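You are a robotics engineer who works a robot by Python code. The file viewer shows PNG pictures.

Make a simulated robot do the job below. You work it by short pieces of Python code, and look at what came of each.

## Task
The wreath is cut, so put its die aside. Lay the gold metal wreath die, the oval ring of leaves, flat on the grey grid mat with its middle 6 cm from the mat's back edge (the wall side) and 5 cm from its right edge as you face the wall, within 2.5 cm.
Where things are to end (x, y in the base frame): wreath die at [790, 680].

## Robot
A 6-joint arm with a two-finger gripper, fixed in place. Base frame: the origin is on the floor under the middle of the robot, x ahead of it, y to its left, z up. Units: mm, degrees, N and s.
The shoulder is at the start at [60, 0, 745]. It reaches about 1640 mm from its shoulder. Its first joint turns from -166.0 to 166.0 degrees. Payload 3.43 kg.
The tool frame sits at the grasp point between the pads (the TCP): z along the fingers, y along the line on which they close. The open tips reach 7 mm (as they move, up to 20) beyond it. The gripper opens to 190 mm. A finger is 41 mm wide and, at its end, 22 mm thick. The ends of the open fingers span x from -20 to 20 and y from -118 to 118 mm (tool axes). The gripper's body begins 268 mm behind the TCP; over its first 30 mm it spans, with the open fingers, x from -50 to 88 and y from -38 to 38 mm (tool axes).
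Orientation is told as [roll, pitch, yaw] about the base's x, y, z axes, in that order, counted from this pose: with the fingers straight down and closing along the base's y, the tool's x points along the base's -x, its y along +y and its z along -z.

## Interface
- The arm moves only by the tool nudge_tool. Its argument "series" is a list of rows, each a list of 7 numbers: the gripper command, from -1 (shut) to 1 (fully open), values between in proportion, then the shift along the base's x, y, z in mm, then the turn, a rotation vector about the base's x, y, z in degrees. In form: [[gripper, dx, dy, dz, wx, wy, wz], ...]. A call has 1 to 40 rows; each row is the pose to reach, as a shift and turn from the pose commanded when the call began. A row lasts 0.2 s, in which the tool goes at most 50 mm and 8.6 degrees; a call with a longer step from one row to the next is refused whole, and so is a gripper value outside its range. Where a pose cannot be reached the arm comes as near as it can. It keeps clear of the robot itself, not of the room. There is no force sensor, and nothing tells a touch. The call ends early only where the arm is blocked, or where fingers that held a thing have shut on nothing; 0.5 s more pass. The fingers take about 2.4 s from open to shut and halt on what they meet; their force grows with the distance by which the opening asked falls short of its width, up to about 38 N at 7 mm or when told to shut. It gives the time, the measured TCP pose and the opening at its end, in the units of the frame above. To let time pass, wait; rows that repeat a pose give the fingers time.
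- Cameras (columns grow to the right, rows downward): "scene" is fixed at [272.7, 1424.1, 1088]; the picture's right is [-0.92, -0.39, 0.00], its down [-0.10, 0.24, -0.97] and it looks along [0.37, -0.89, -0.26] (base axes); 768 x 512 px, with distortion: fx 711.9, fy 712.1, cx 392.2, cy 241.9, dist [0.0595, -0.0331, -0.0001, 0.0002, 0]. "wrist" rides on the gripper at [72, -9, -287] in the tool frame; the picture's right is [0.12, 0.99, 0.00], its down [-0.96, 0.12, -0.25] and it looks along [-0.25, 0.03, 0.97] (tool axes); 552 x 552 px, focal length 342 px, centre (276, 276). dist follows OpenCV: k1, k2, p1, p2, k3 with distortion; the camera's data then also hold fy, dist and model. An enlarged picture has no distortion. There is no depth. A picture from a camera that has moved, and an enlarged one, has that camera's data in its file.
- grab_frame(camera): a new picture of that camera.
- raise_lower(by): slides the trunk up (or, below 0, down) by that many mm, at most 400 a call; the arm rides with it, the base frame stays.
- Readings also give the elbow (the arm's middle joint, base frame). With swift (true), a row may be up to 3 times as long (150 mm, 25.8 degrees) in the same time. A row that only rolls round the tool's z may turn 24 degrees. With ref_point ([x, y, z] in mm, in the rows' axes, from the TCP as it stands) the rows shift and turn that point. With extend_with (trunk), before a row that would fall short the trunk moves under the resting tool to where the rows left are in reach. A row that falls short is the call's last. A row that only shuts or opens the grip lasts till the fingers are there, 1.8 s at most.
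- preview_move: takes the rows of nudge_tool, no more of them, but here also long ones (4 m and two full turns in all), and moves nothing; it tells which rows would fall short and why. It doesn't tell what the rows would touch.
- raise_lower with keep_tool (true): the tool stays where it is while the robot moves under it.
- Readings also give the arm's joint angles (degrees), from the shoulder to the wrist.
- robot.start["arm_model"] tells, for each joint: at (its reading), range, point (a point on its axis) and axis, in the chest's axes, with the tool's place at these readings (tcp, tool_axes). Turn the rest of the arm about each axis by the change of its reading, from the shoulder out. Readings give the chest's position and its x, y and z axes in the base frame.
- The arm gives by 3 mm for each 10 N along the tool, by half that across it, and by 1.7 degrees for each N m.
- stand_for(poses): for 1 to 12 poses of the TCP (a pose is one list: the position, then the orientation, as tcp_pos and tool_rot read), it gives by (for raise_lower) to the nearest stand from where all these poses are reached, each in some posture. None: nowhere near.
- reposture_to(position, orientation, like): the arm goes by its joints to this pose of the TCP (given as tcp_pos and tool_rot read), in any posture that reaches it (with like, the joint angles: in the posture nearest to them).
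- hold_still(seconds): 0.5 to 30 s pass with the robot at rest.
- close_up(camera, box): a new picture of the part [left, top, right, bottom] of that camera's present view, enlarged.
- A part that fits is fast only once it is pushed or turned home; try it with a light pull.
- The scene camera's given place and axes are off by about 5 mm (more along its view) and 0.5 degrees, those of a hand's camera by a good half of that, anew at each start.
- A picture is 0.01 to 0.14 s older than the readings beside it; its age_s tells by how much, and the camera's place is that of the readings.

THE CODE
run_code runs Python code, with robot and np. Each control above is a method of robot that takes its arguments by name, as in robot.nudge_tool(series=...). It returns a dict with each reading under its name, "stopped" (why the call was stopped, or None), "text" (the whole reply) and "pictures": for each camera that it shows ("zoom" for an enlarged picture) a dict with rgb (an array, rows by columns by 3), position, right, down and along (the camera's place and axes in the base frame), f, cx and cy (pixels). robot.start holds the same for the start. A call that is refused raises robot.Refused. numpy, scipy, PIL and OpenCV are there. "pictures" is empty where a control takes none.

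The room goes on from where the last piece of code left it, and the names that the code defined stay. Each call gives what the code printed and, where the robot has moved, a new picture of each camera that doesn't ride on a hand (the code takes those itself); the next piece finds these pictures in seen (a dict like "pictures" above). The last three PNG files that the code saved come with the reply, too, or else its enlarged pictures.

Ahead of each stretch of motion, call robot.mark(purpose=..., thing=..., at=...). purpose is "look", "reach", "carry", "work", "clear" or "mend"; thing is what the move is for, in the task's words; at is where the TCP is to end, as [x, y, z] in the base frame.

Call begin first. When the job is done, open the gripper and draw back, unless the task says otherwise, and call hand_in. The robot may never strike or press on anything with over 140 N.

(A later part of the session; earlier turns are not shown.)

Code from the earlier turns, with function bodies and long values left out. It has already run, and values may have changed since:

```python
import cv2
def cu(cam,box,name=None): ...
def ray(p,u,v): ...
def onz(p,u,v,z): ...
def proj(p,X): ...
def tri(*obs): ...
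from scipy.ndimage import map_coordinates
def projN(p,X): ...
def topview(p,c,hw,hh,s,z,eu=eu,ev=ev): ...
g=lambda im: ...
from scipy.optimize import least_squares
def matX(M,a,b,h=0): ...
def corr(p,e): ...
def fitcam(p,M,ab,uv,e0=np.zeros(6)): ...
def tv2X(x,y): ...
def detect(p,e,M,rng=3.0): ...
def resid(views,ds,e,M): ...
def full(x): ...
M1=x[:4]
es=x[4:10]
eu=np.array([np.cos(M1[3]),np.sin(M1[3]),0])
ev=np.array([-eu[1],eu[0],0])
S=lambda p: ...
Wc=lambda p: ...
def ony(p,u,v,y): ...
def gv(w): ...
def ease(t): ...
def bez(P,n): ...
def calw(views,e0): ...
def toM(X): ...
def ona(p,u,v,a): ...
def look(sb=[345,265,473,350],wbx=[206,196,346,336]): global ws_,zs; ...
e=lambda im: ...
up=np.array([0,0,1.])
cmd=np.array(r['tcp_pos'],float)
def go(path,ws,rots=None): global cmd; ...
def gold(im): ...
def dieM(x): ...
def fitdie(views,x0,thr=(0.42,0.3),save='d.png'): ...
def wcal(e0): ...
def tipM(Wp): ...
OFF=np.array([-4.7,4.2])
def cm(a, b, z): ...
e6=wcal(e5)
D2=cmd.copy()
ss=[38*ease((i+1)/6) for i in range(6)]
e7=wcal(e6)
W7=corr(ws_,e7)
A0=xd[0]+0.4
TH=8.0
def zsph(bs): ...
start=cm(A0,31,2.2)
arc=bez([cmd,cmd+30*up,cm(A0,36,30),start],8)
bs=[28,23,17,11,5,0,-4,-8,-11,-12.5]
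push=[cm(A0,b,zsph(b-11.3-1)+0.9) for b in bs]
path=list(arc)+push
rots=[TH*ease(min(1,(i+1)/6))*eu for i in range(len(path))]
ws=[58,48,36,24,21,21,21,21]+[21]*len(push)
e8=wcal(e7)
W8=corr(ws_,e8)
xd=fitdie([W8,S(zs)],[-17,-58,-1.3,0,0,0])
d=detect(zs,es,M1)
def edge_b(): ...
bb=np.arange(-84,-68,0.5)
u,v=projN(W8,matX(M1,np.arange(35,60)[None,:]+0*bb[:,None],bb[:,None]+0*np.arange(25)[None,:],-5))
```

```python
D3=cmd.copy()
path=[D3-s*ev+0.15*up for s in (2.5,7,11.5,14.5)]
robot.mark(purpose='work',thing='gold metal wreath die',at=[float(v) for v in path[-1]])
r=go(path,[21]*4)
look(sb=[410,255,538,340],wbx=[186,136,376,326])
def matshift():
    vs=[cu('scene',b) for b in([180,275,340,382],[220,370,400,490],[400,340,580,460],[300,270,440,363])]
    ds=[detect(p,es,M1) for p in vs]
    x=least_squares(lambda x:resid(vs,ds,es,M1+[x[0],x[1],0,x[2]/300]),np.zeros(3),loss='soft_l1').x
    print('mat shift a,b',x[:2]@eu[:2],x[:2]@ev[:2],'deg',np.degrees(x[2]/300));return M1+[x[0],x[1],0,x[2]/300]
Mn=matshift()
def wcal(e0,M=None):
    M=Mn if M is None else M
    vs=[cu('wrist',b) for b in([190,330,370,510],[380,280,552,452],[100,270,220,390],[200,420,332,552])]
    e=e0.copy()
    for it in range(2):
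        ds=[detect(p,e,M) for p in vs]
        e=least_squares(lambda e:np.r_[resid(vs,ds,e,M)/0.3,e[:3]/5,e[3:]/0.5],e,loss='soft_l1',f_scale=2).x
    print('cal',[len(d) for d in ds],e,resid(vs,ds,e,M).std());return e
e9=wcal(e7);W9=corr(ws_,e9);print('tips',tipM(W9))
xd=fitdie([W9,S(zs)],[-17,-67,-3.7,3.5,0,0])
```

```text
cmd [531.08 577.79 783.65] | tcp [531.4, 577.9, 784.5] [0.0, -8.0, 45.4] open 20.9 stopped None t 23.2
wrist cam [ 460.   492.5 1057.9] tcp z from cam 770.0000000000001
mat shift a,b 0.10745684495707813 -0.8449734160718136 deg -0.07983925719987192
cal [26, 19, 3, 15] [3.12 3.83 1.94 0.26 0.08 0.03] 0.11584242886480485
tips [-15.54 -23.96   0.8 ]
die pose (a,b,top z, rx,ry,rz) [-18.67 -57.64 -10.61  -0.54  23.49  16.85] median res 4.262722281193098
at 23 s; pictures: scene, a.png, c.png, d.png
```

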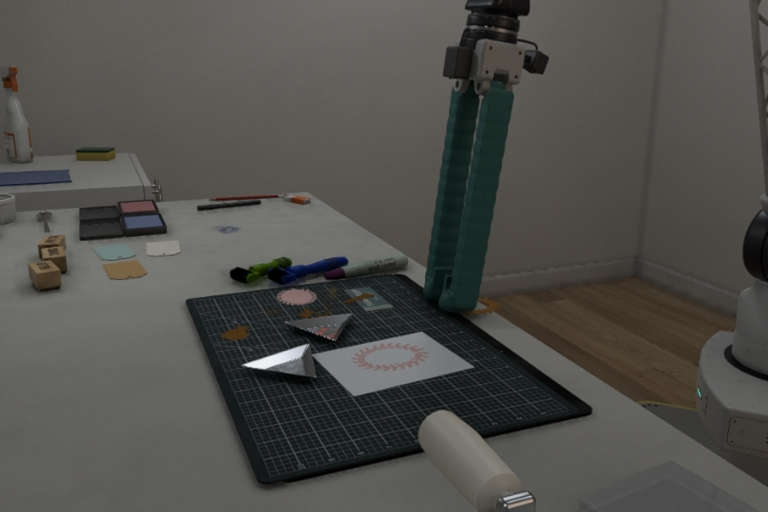

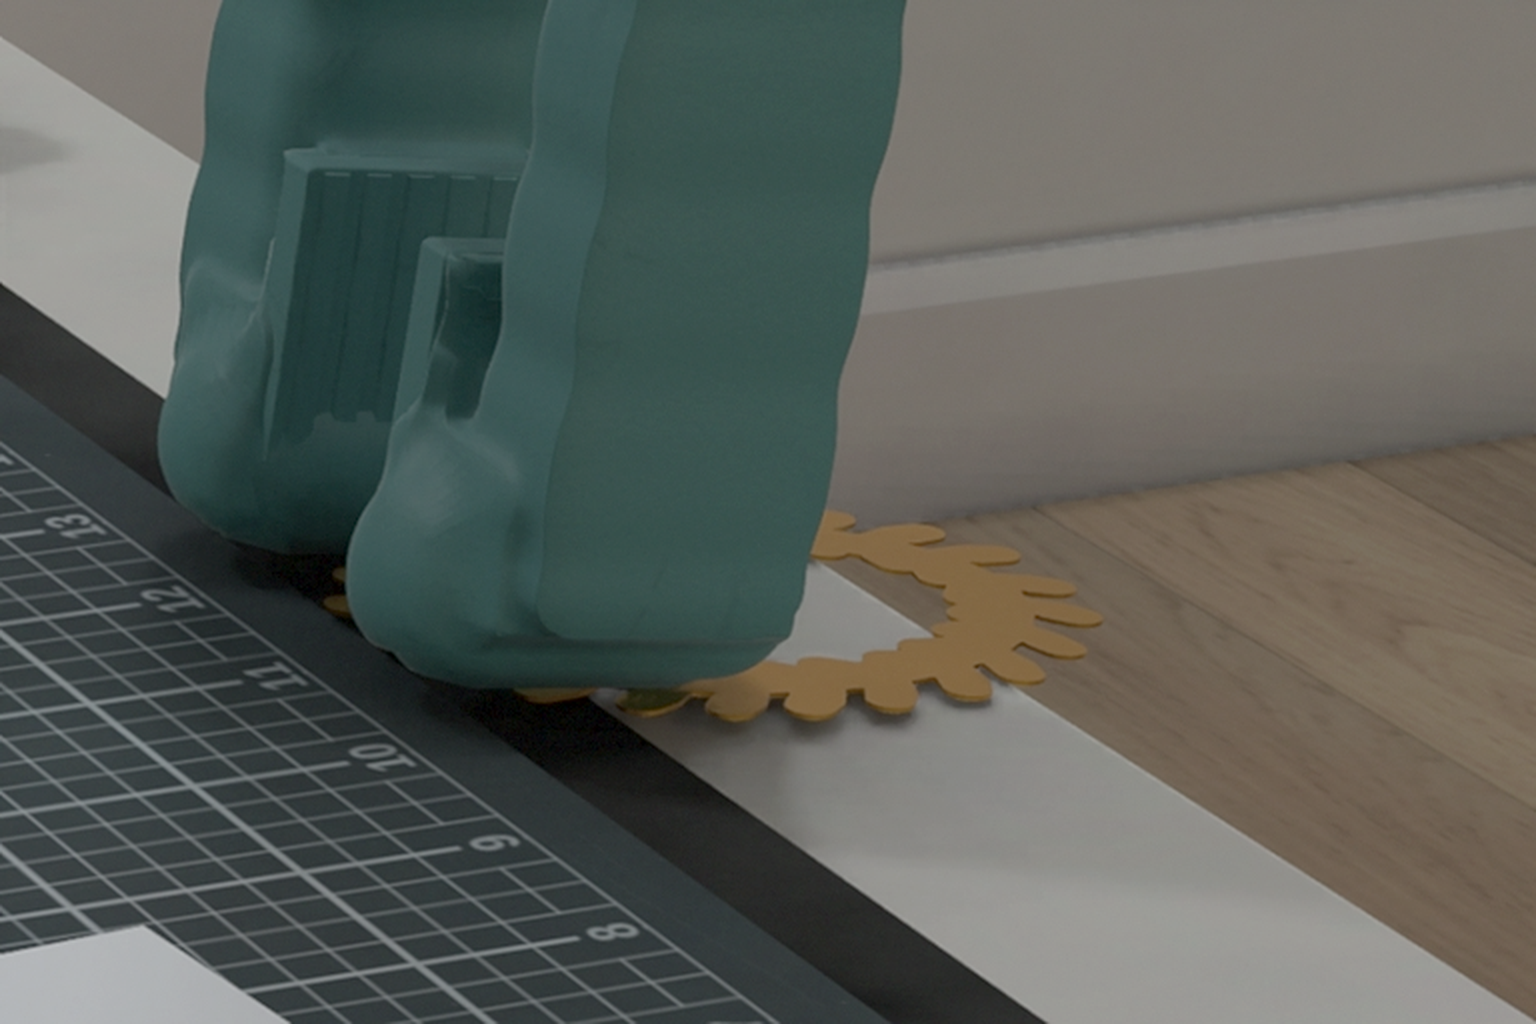

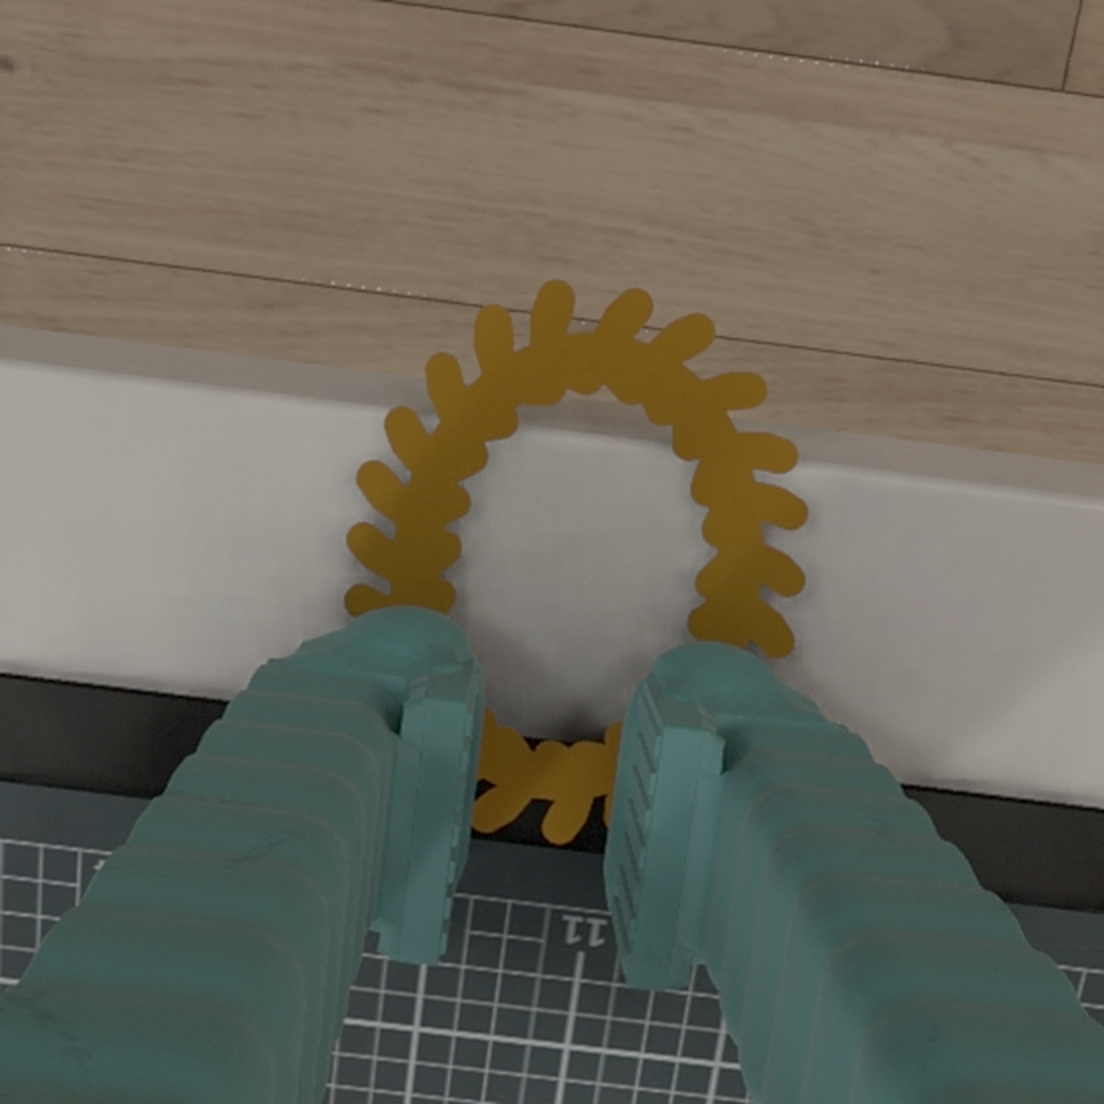

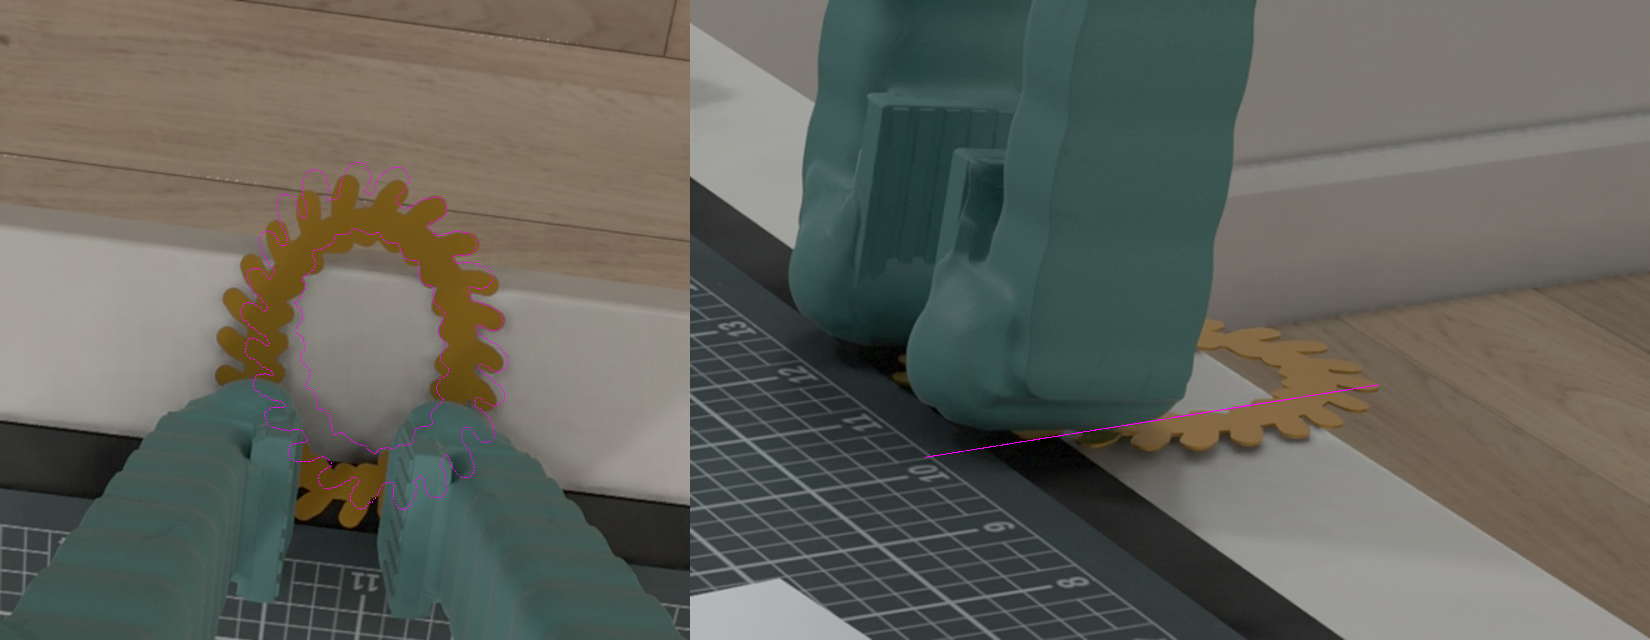

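```python
xd=fitdie([W9,S(zs)],[-16.6,-54.5,-3,3.5,0,-0.7])
assert abs(xd[1]+54.5)<2 and abs(xd[4])<2
A0=xd[0]+0.4; B0=-24.2
path=[cmd+3.5*up,cm(A0,B0-1.5,3.5),cm(A0,B0-1,4),cm(A0,B0-1,4),cm(A0,B0-0.5,3),cm(A0,B0-0.5,0),cm(A0,B0,-3),cm(A0,B0,-3.8),cm(A0,B0,-3.8)]
ws=[21,36,52,67,67,67,67,64,59]
path+=[cm(A0,B0-s,-3.8) for s in (1.5,5,9,12.5,14.5)];ws+=[59]*5
robot.mark(purpose='work',thing='gold metal wreath die',at=[float(v) for v in path[-1]])
r=go(path,ws)
look(sb=[410,255,538,340],wbx=[186,136,376,326])
Mn=matshift();e10=wcal(e9);W10=corr(ws_,e10);print('tips',tipM(W10))
```

```text
die pose (a,b,top z, rx,ry,rz) [-16.21 -55.47  -3.49   2.94  -0.39  -0.48] median res 2.268745167373346
cmd [522.64 569.68 780.8 ] | tcp [523.9, 571.0, 782.3] [0.1, -7.8, 45.2] open 59.0 stopped None t 27.4
wrist cam [ 452.   484.9 1057.8] tcp z from cam 769.9
mat shift a,b 0.11020993914832913 -0.8476940037786155 deg -0.07965308454213223
cal [30, 15, 1, 15] [ 3.15  3.9  -0.62  0.29  0.12  0.02] 0.11025763005426031
tips [-15.54 -35.77  -2.2 ]
at 27 s; pictures: scene, d.png, a.png, c.png
```

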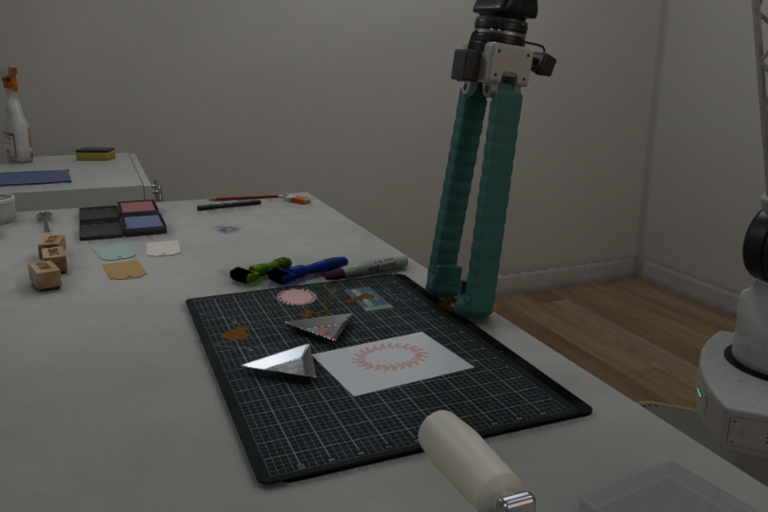

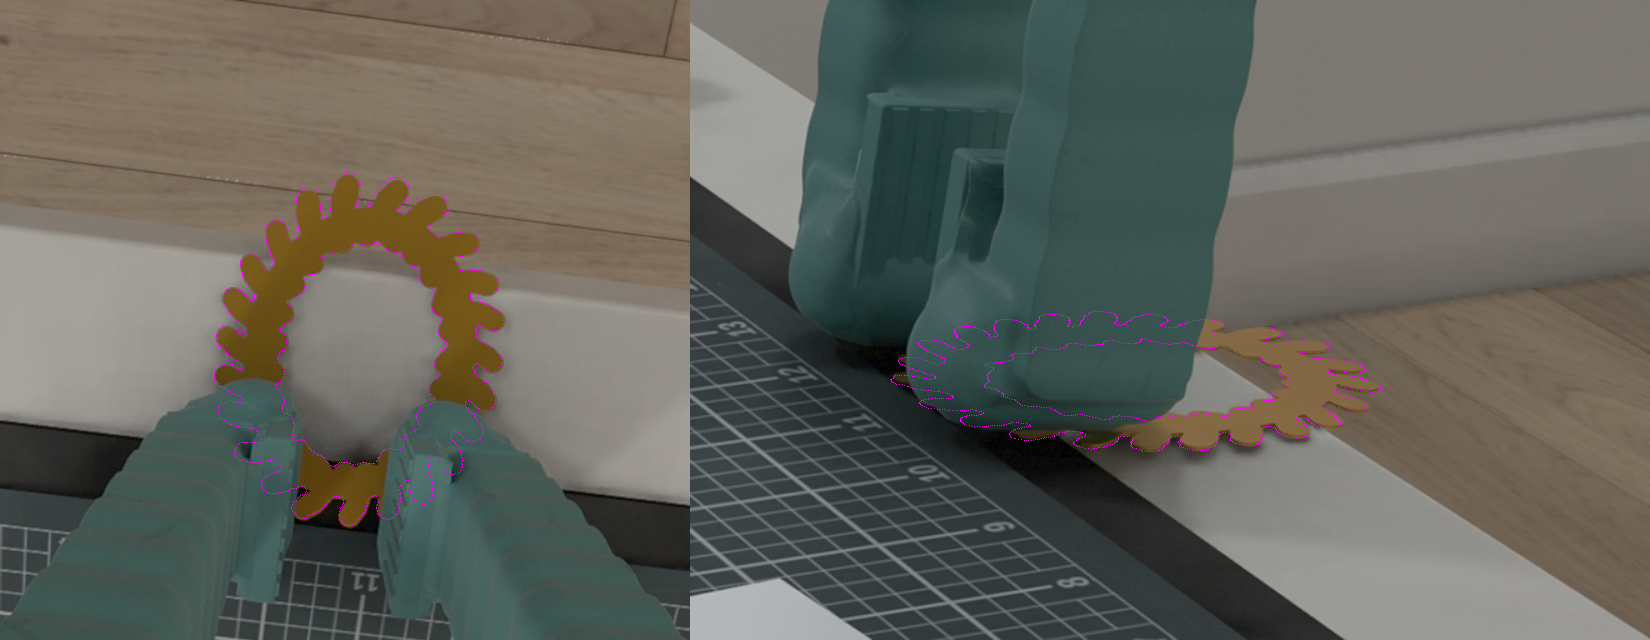

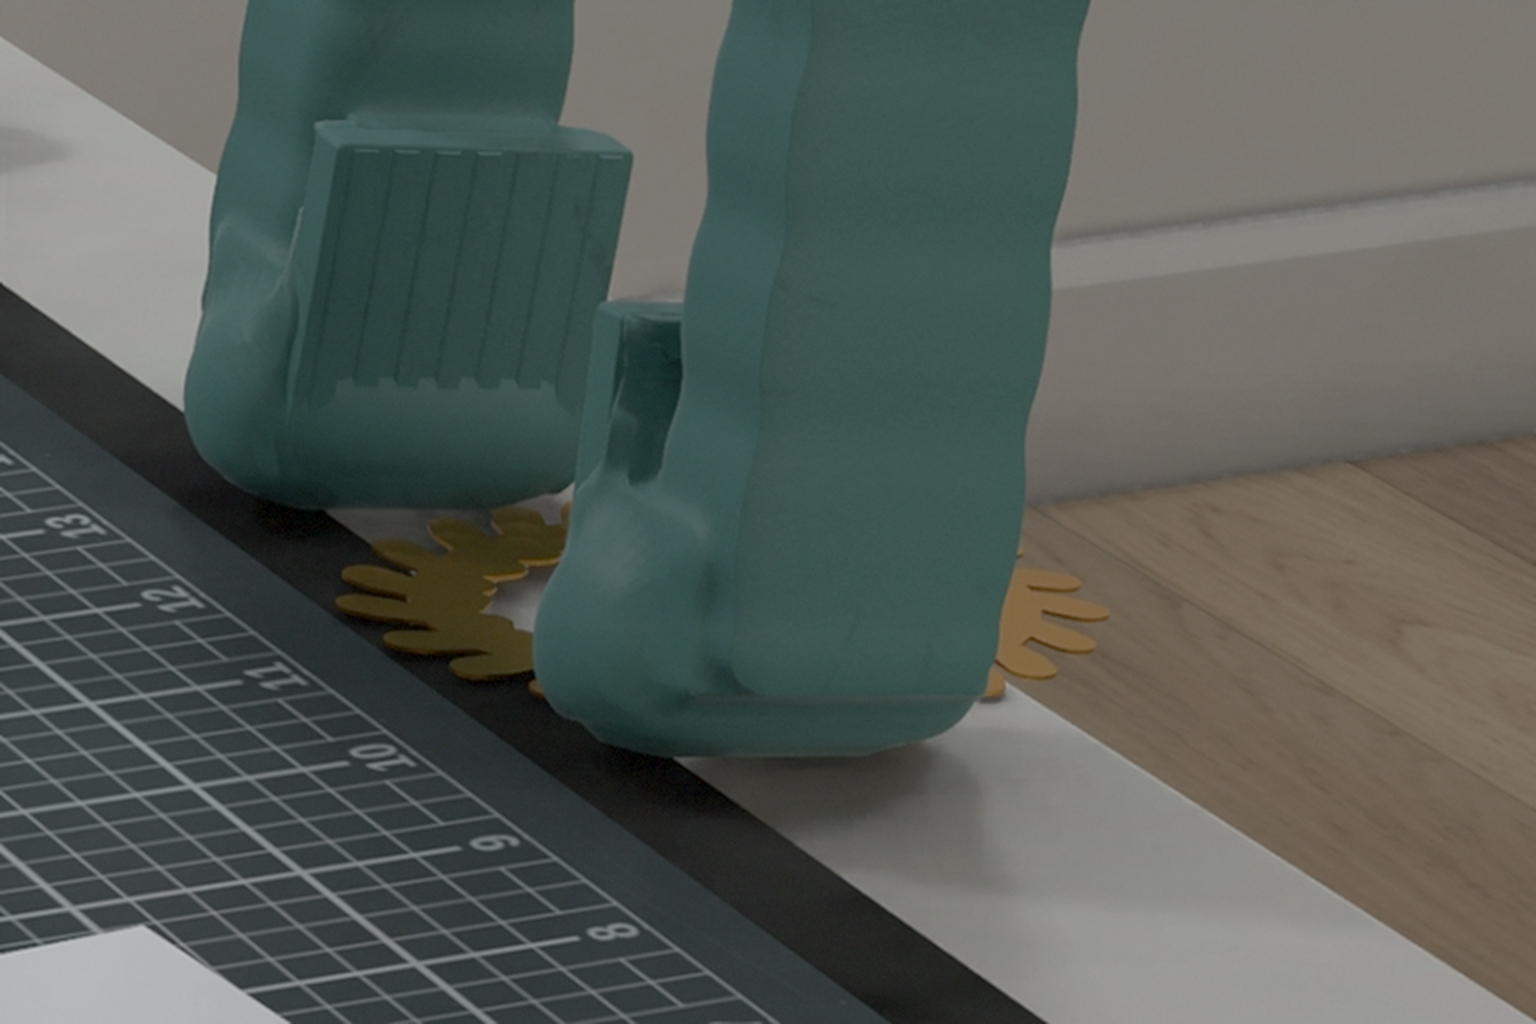

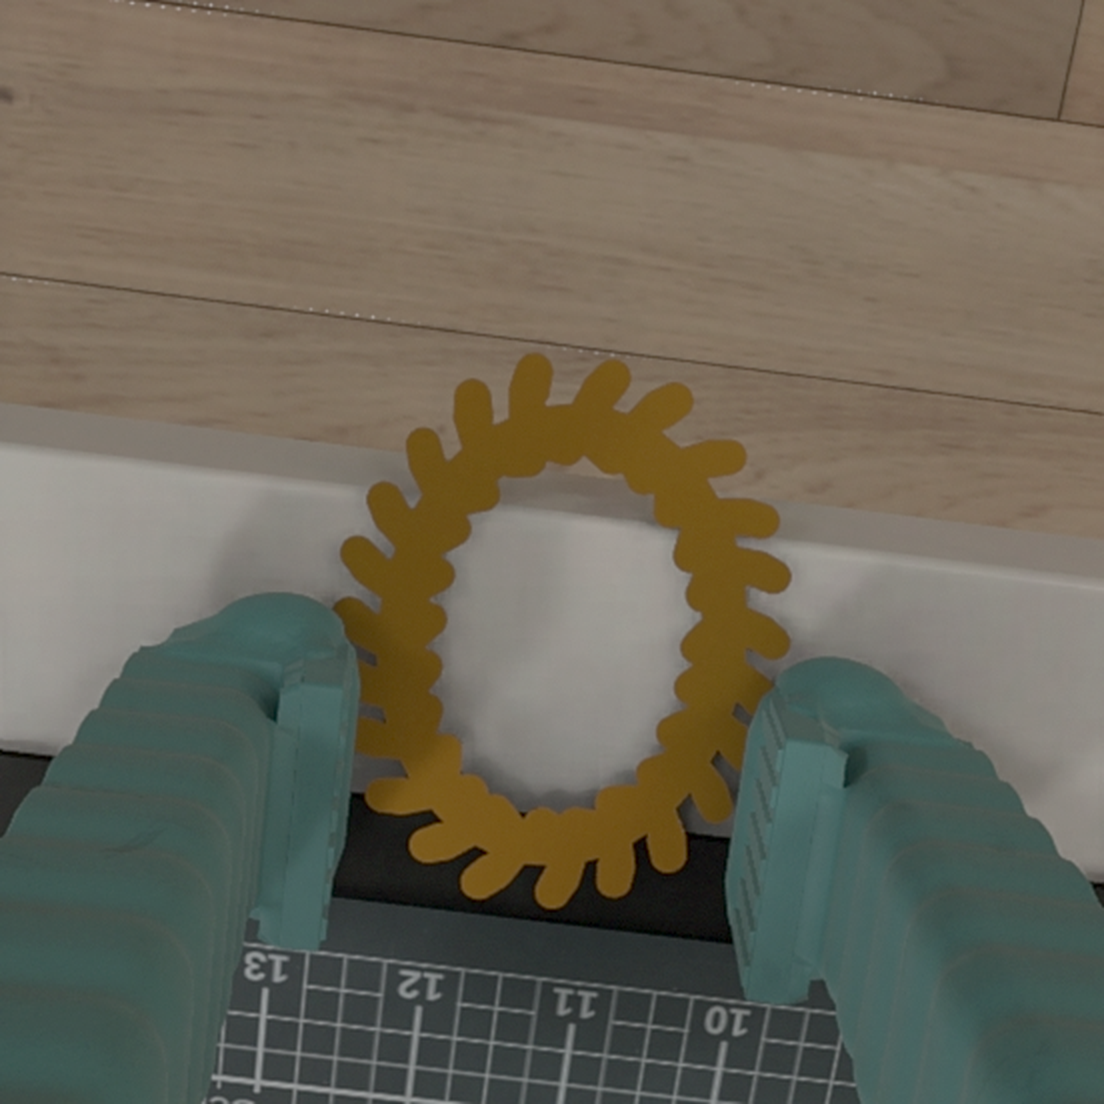

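```python
xd=fitdie([W10,S(zs)],[-16.2,-56.7,-3.4,2.8,0,-0.5])
D4=cmd.copy()
path=[D4-s*ev+0.3*up for s in (1.5,4.5,6)]
robot.mark(purpose='work',thing='gold metal wreath die',at=[float(v) for v in path[-1]])
r=go(path,[59]*3)
look(sb=[410,255,538,340],wbx=[186,136,376,326])
e11=wcal(e10);W11=corr(ws_,e11);print('tips',tipM(W11))
def diefront(Wp):
    m=(gold(Wp['rgb'])>0.45).astype(np.uint8);n,lab=cv2.connectedComponents(m);k=np.argmax(np.bincount(lab.ravel())[1:])+1
    yy,xx=np.nonzero(lab==k);i=np.argmin(yy);return toM(onz(Wp,xx[i],yy[i],M1[2]-6))
f=diefront(W11);print(f)
xd=fitdie([W11,S(zs)],[xd[0],f[1]+43.8,-3.6,2.8,0,xd[5]])
```

```text
die pose (a,b,top z, rx,ry,rz) [-15.49 -56.89  -3.48   3.36  -0.43   0.98] median res 2.038444351120537
cmd [518.41 565.43 781.1 ] | tcp [518.7, 567.2, 781.9] [0.1, -7.8, 45.2] open 59.0 stopped None t 28.4
wrist cam [ 446.7  482.3 1057.4] tcp z from cam 769.5000000000001
cal [28, 13, 1, 15] [3.83 2.88 0.22 0.2  0.08 0.1 ] 0.11340427767430365
tips [-16.14 -41.65  -1.79]
[ -5.46 -99.77  -6.  ]
die pose (a,b,top z, rx,ry,rz) [-15.63 -56.98  -3.53   3.35  -0.39   0.78] median res 2.184660028264586
at 28 s; pictures: scene, a.png, c.png, d.png
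```

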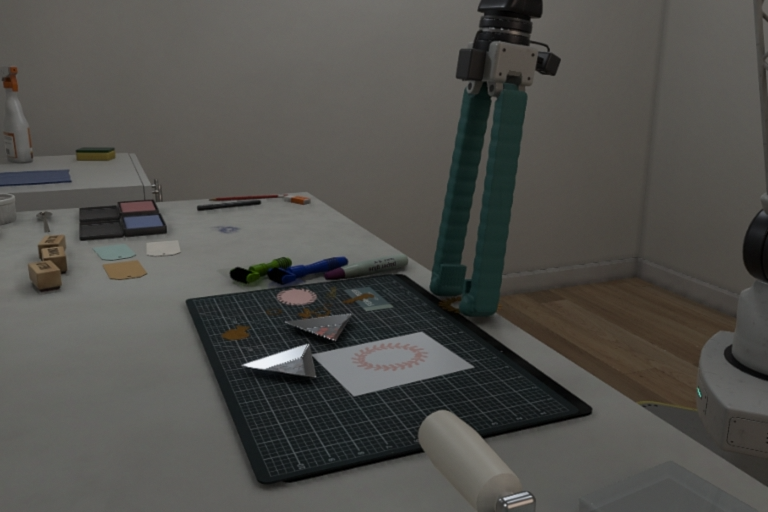

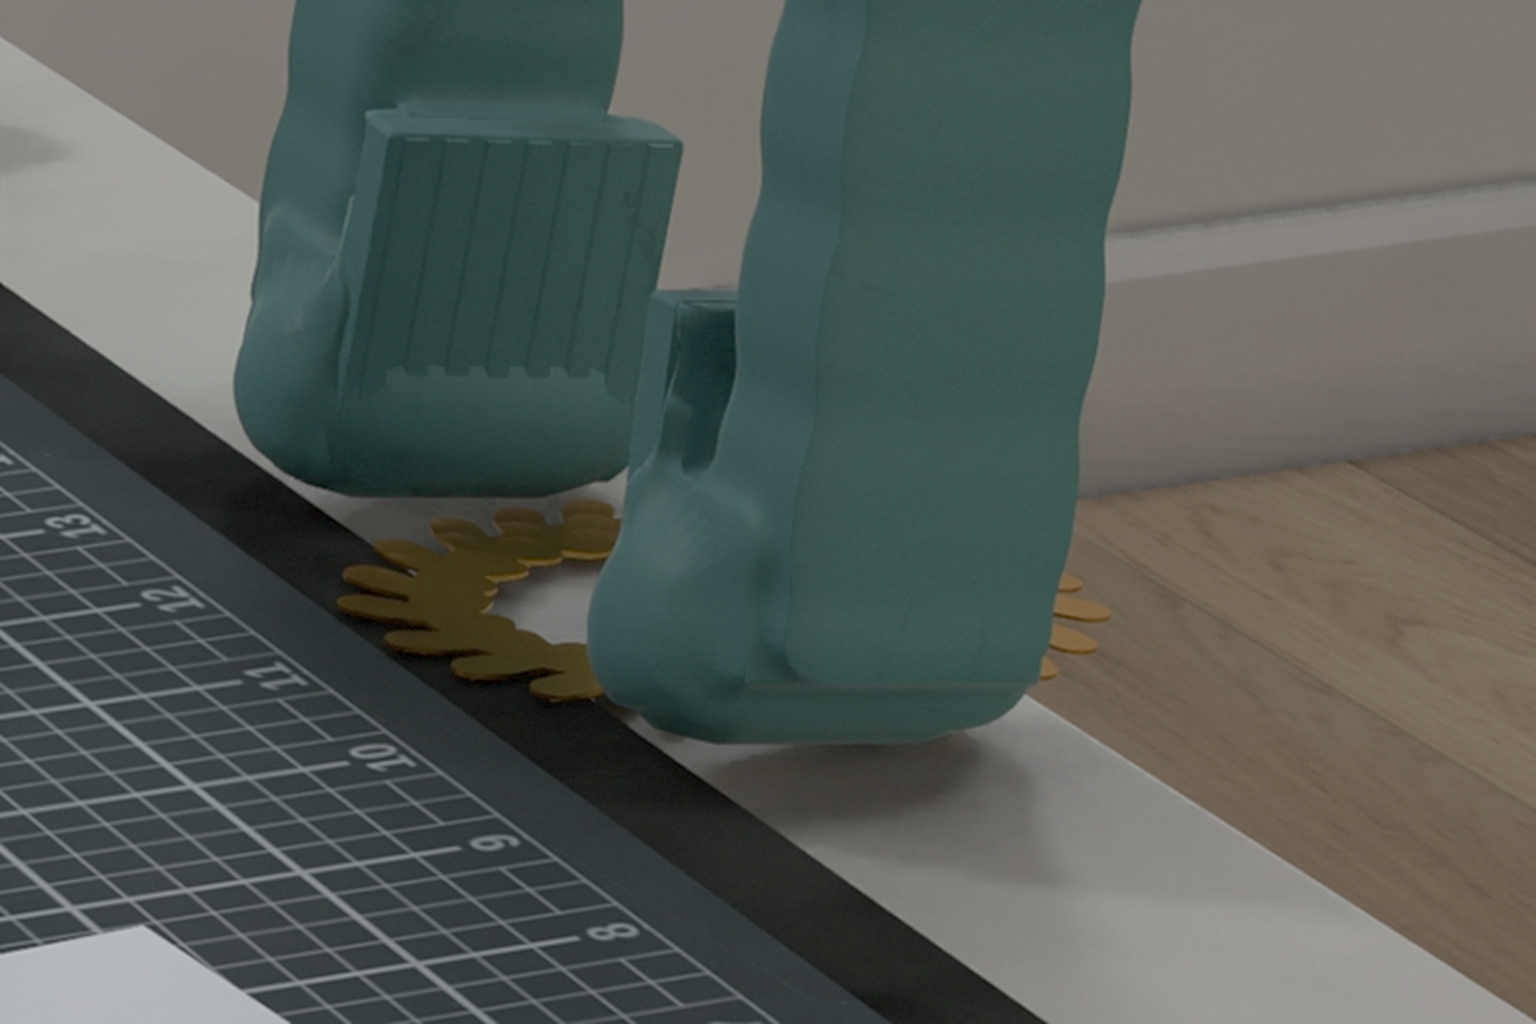

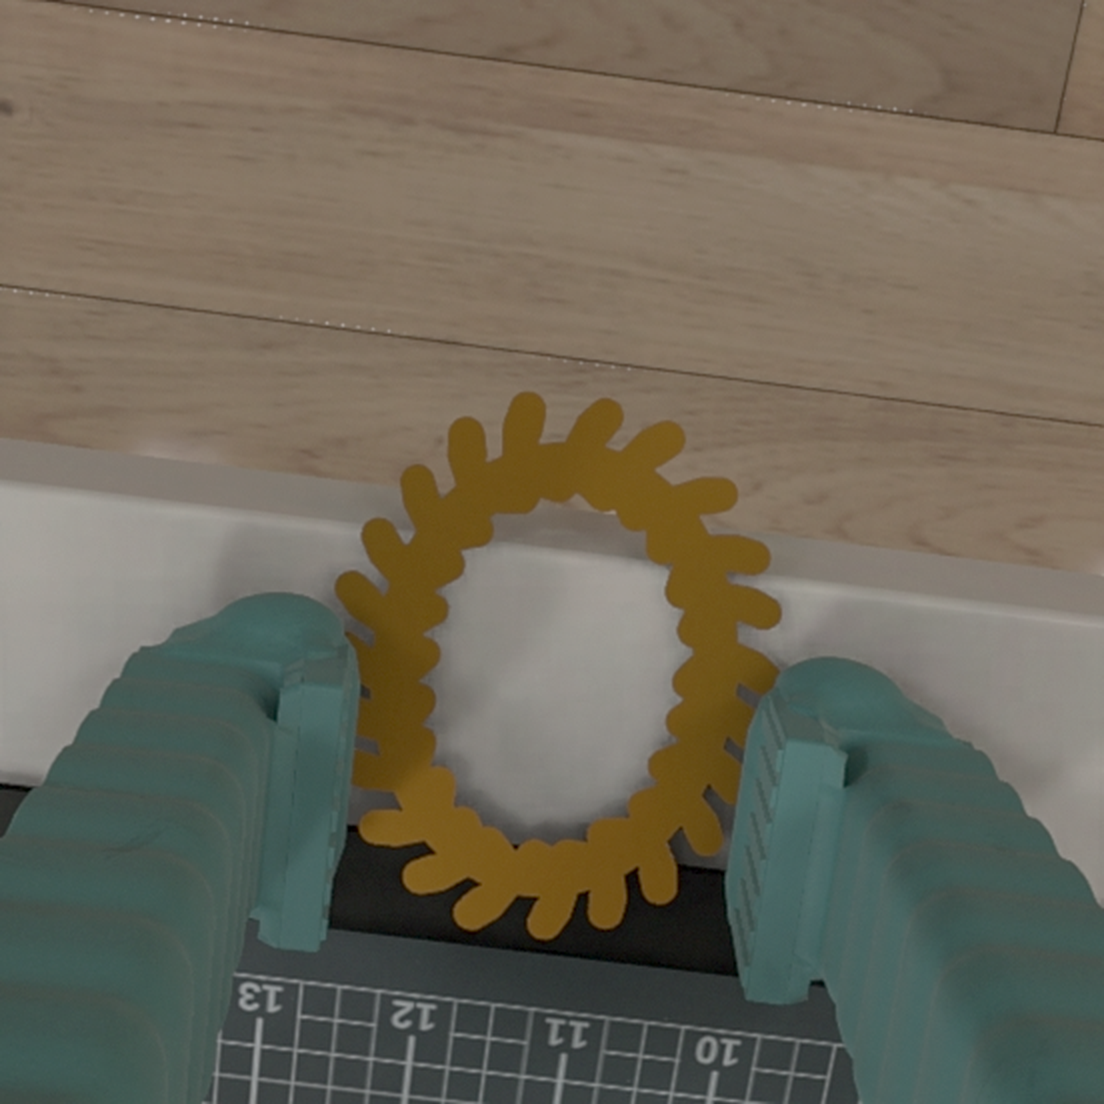

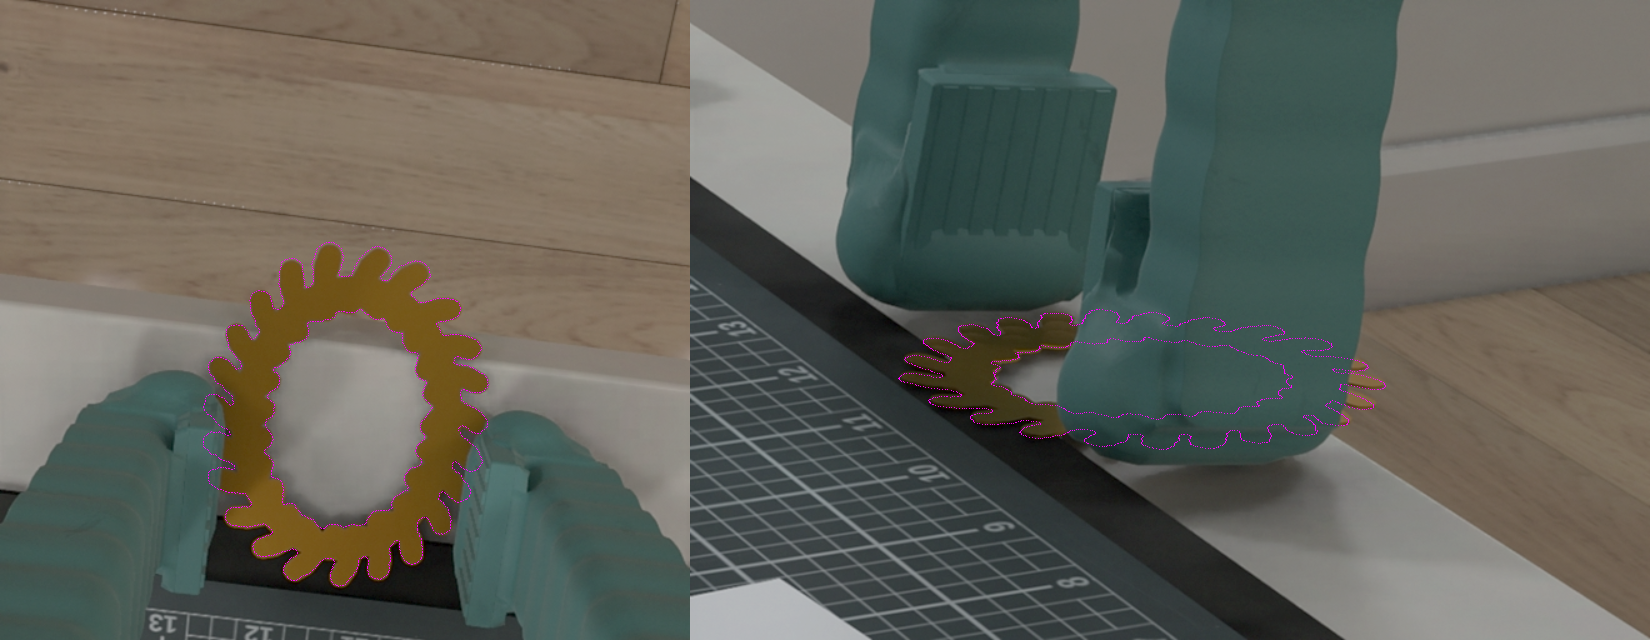

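```python
D5=cmd.copy()
Q=D5+13.9*ev+0.36*up+0.6*eu
path=[D5+3*ev+1.5*up,D5+9*ev+2.5*up+0.6*eu,Q+1.8*up,Q,Q]
ws=[62,62,62,62,56]
rots=[3*eu,8*eu,12*eu,12*eu,12*eu]
for s in (1.5,5,8.5,10.5): path.append(Q-s*ev);ws.append(56);rots.append(12*eu)
robot.mark(purpose='work',thing='gold metal wreath die',at=[float(v) for v in path[-1]])
r=go(path,ws,rots)
look(sb=[410,255,538,340],wbx=[186,136,376,326])
e12=wcal(e11);W12=corr(ws_,e12);print('tips',tipM(W12))
f=diefront(W12);print(f)
xd=fitdie([W12,S(zs)],[xd[0],f[1]+43,-3.8,3.3,0,xd[5]])
```

```text
cmd [521.23 567.42 781.46] | tcp [521.3, 569.8, 784.3] [-0.1, -20.1, 45.1] open 56.4 stopped None t 31.4
wrist cam [ 411.4  445.1 1030. ] tcp z from cam 742.1
cal [31, 15, 1, 10] [3.4  2.63 0.31 0.23 0.23 0.17] 0.10670493086994616
tips [-15.48 -33.8    1.34]
[  -5.   -101.38   -6.  ]
die pose (a,b,top z, rx,ry,rz) [-15.44 -58.47  -3.56   3.21  -0.47   0.31] median res 2.1712323984801687
at 31 s; pictures: scene, a.png, c.png, d.png
```

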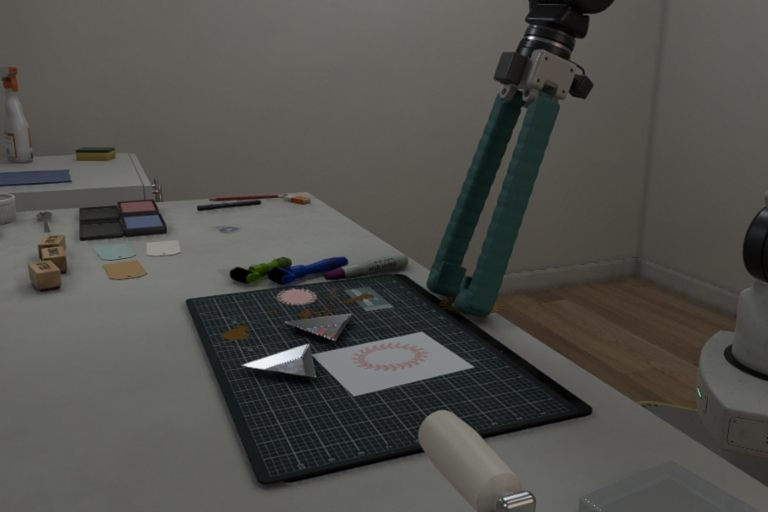

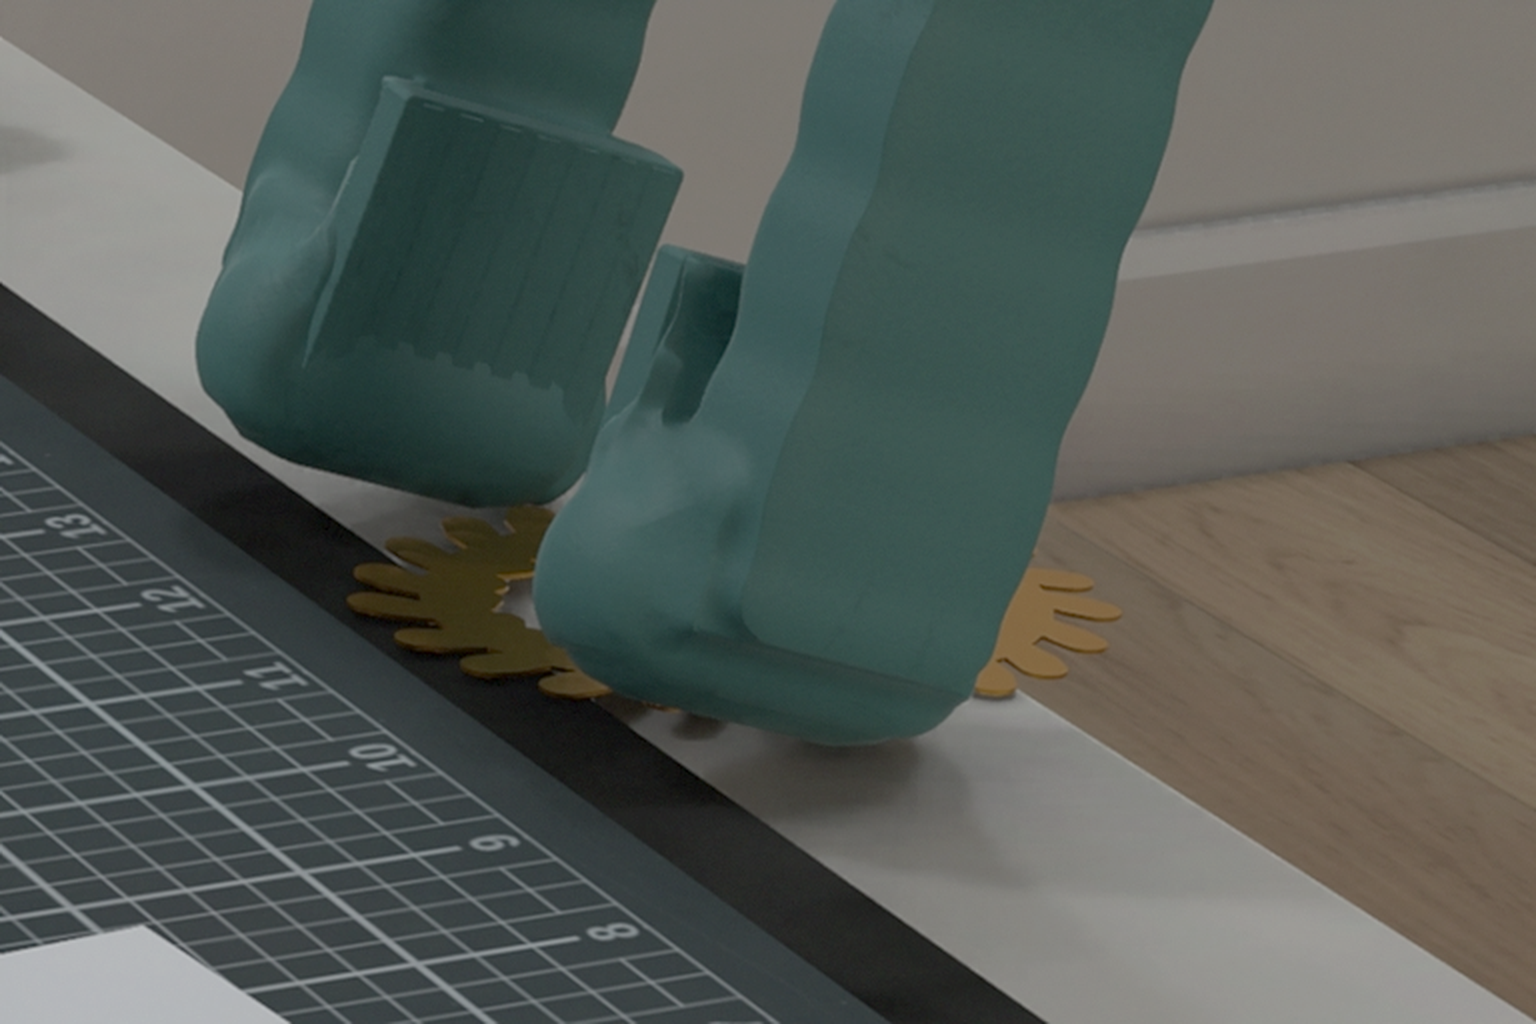

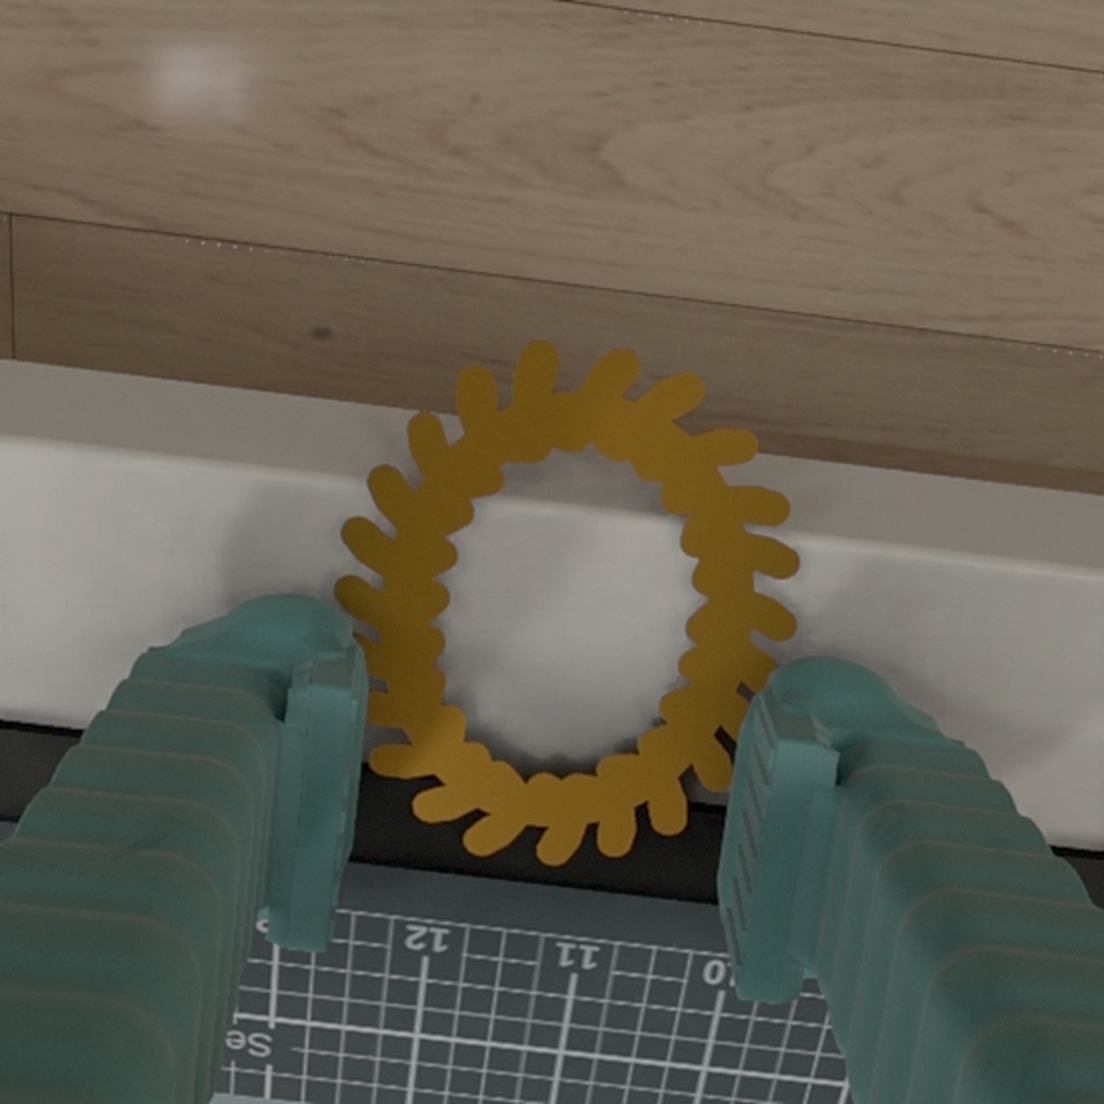

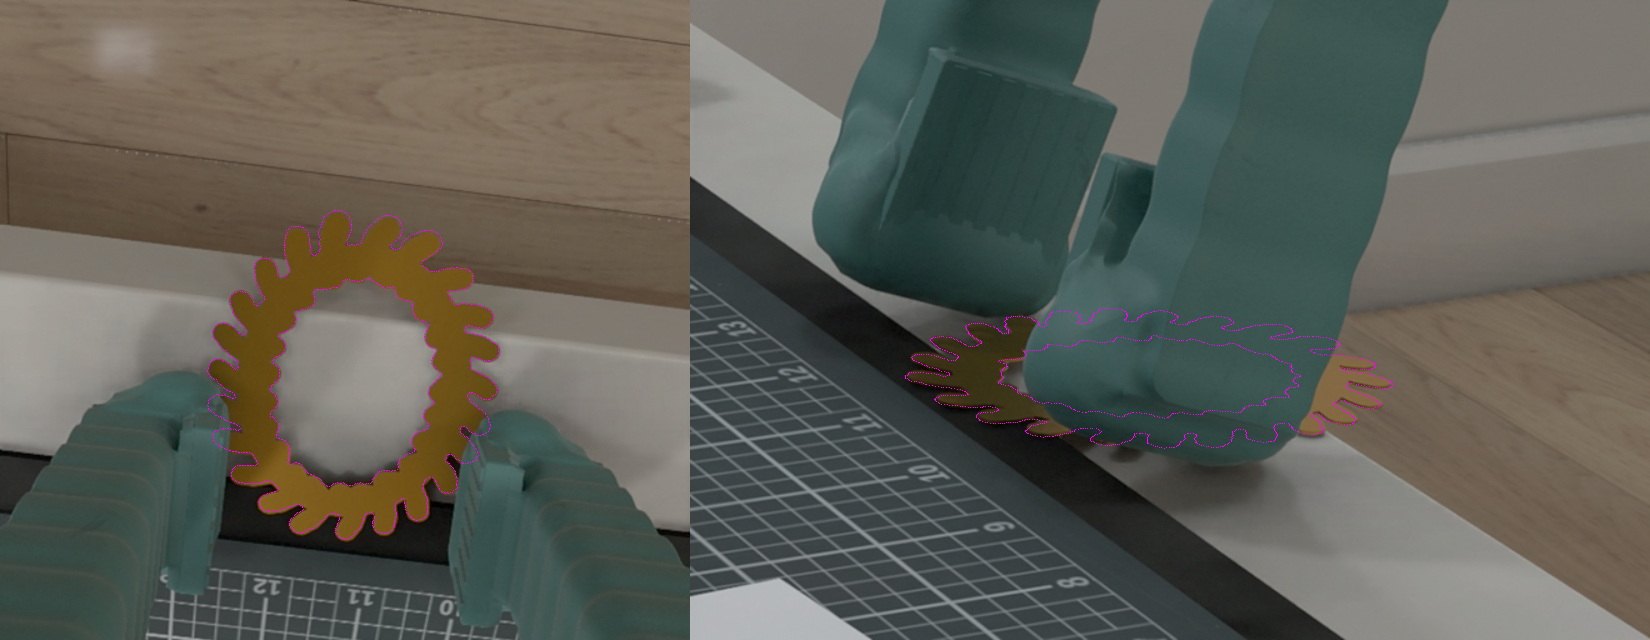

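```python
OFF=np.array([-4.8,4.75])
def cm(a,b,z):
    X=matX(M1,a-OFF[0],b-OFF[1]);X[2]=783.5+z;return X
print('table edge',[toM(onz(W12,u/2,v/2,M1[2]-5)) for u,v in[(100,447),(590,507),(1000,560)]])
A0=xd[0]+0.2;BG=-76.7-24.3
P=cm(A0,BG,-20)
robot.mark(purpose='reach',thing='gold metal wreath die',at=[float(v) for v in P])
b0=toM(cmd)[1]+OFF[1]
path=[cm(A0,b0,4),cm(A0,b0-6,9),cm(A0,b0-20,11),cm(A0,b0-38,11),cm(A0,BG+6,9),cm(A0,BG-2,5),cm(A0,BG-3,-3),cm(A0,BG-3,-12),cm(A0,BG-1.5,-18),P,P,P]
ws=[62,72,76,76,76,76,76,76,76,72,62,53.5]
rots=[-20*ease(min(1,(i+0.5)/6))*eu for i in range(len(path))]
r=go(path,ws,rots)
look(sb=[425,255,553,340],wbx=[196,226,366,396])
def wcal(e0,M=None,boxes=([190,330,370,510],[380,280,552,452],[60,330,200,470],[200,420,332,552])):
    M=Mn if M is None else M
    vs=[cu('wrist',b) for b in boxes]
    e=e0.copy()
    for it in range(2):
        ds=[detect(p,e,M) for p in vs]
        e=least_squares(lambda e:np.r_[resid(vs,ds,e,M)/0.3,e[:3]/5,e[3:]/0.5],e,loss='soft_l1',f_scale=2).x
    print('cal',[len(d) for d in ds],e,resid(vs,ds,e,M).std());return e
e13=wcal(e12);W13=corr(ws_,e13);print('tips',tipM(W13))
xd=fitdie([W13,S(zs)],xd)
```

```text
table edge [array([ 56.04, -77.23,  -5.  ]), array([-16.58, -77.27,  -5.  ]), array([-78.47, -76.86,  -5.  ])]
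cmd [478.74 524.7  763.5 ] | tcp [478.3, 526.5, 762.6] [0.2, 0.2, 45.1] open 53.8 stopped None t 34.5
wrist cam [ 436.3  468.6 1052. ] tcp z from cam 764.1
cal [18, 2, 0, 12] [ 3.4   2.57 -0.02  0.29  0.05  0.01] 0.12353717900873004
tips [ -14.93 -101.51  -20.19]
die pose (a,b,top z, rx,ry,rz) [-14.66 -56.69  -3.51   3.23  -0.23  -0.76] median res 1.2527089554128552
at 35 s; pictures: scene, a.png, c.png, d.png
```

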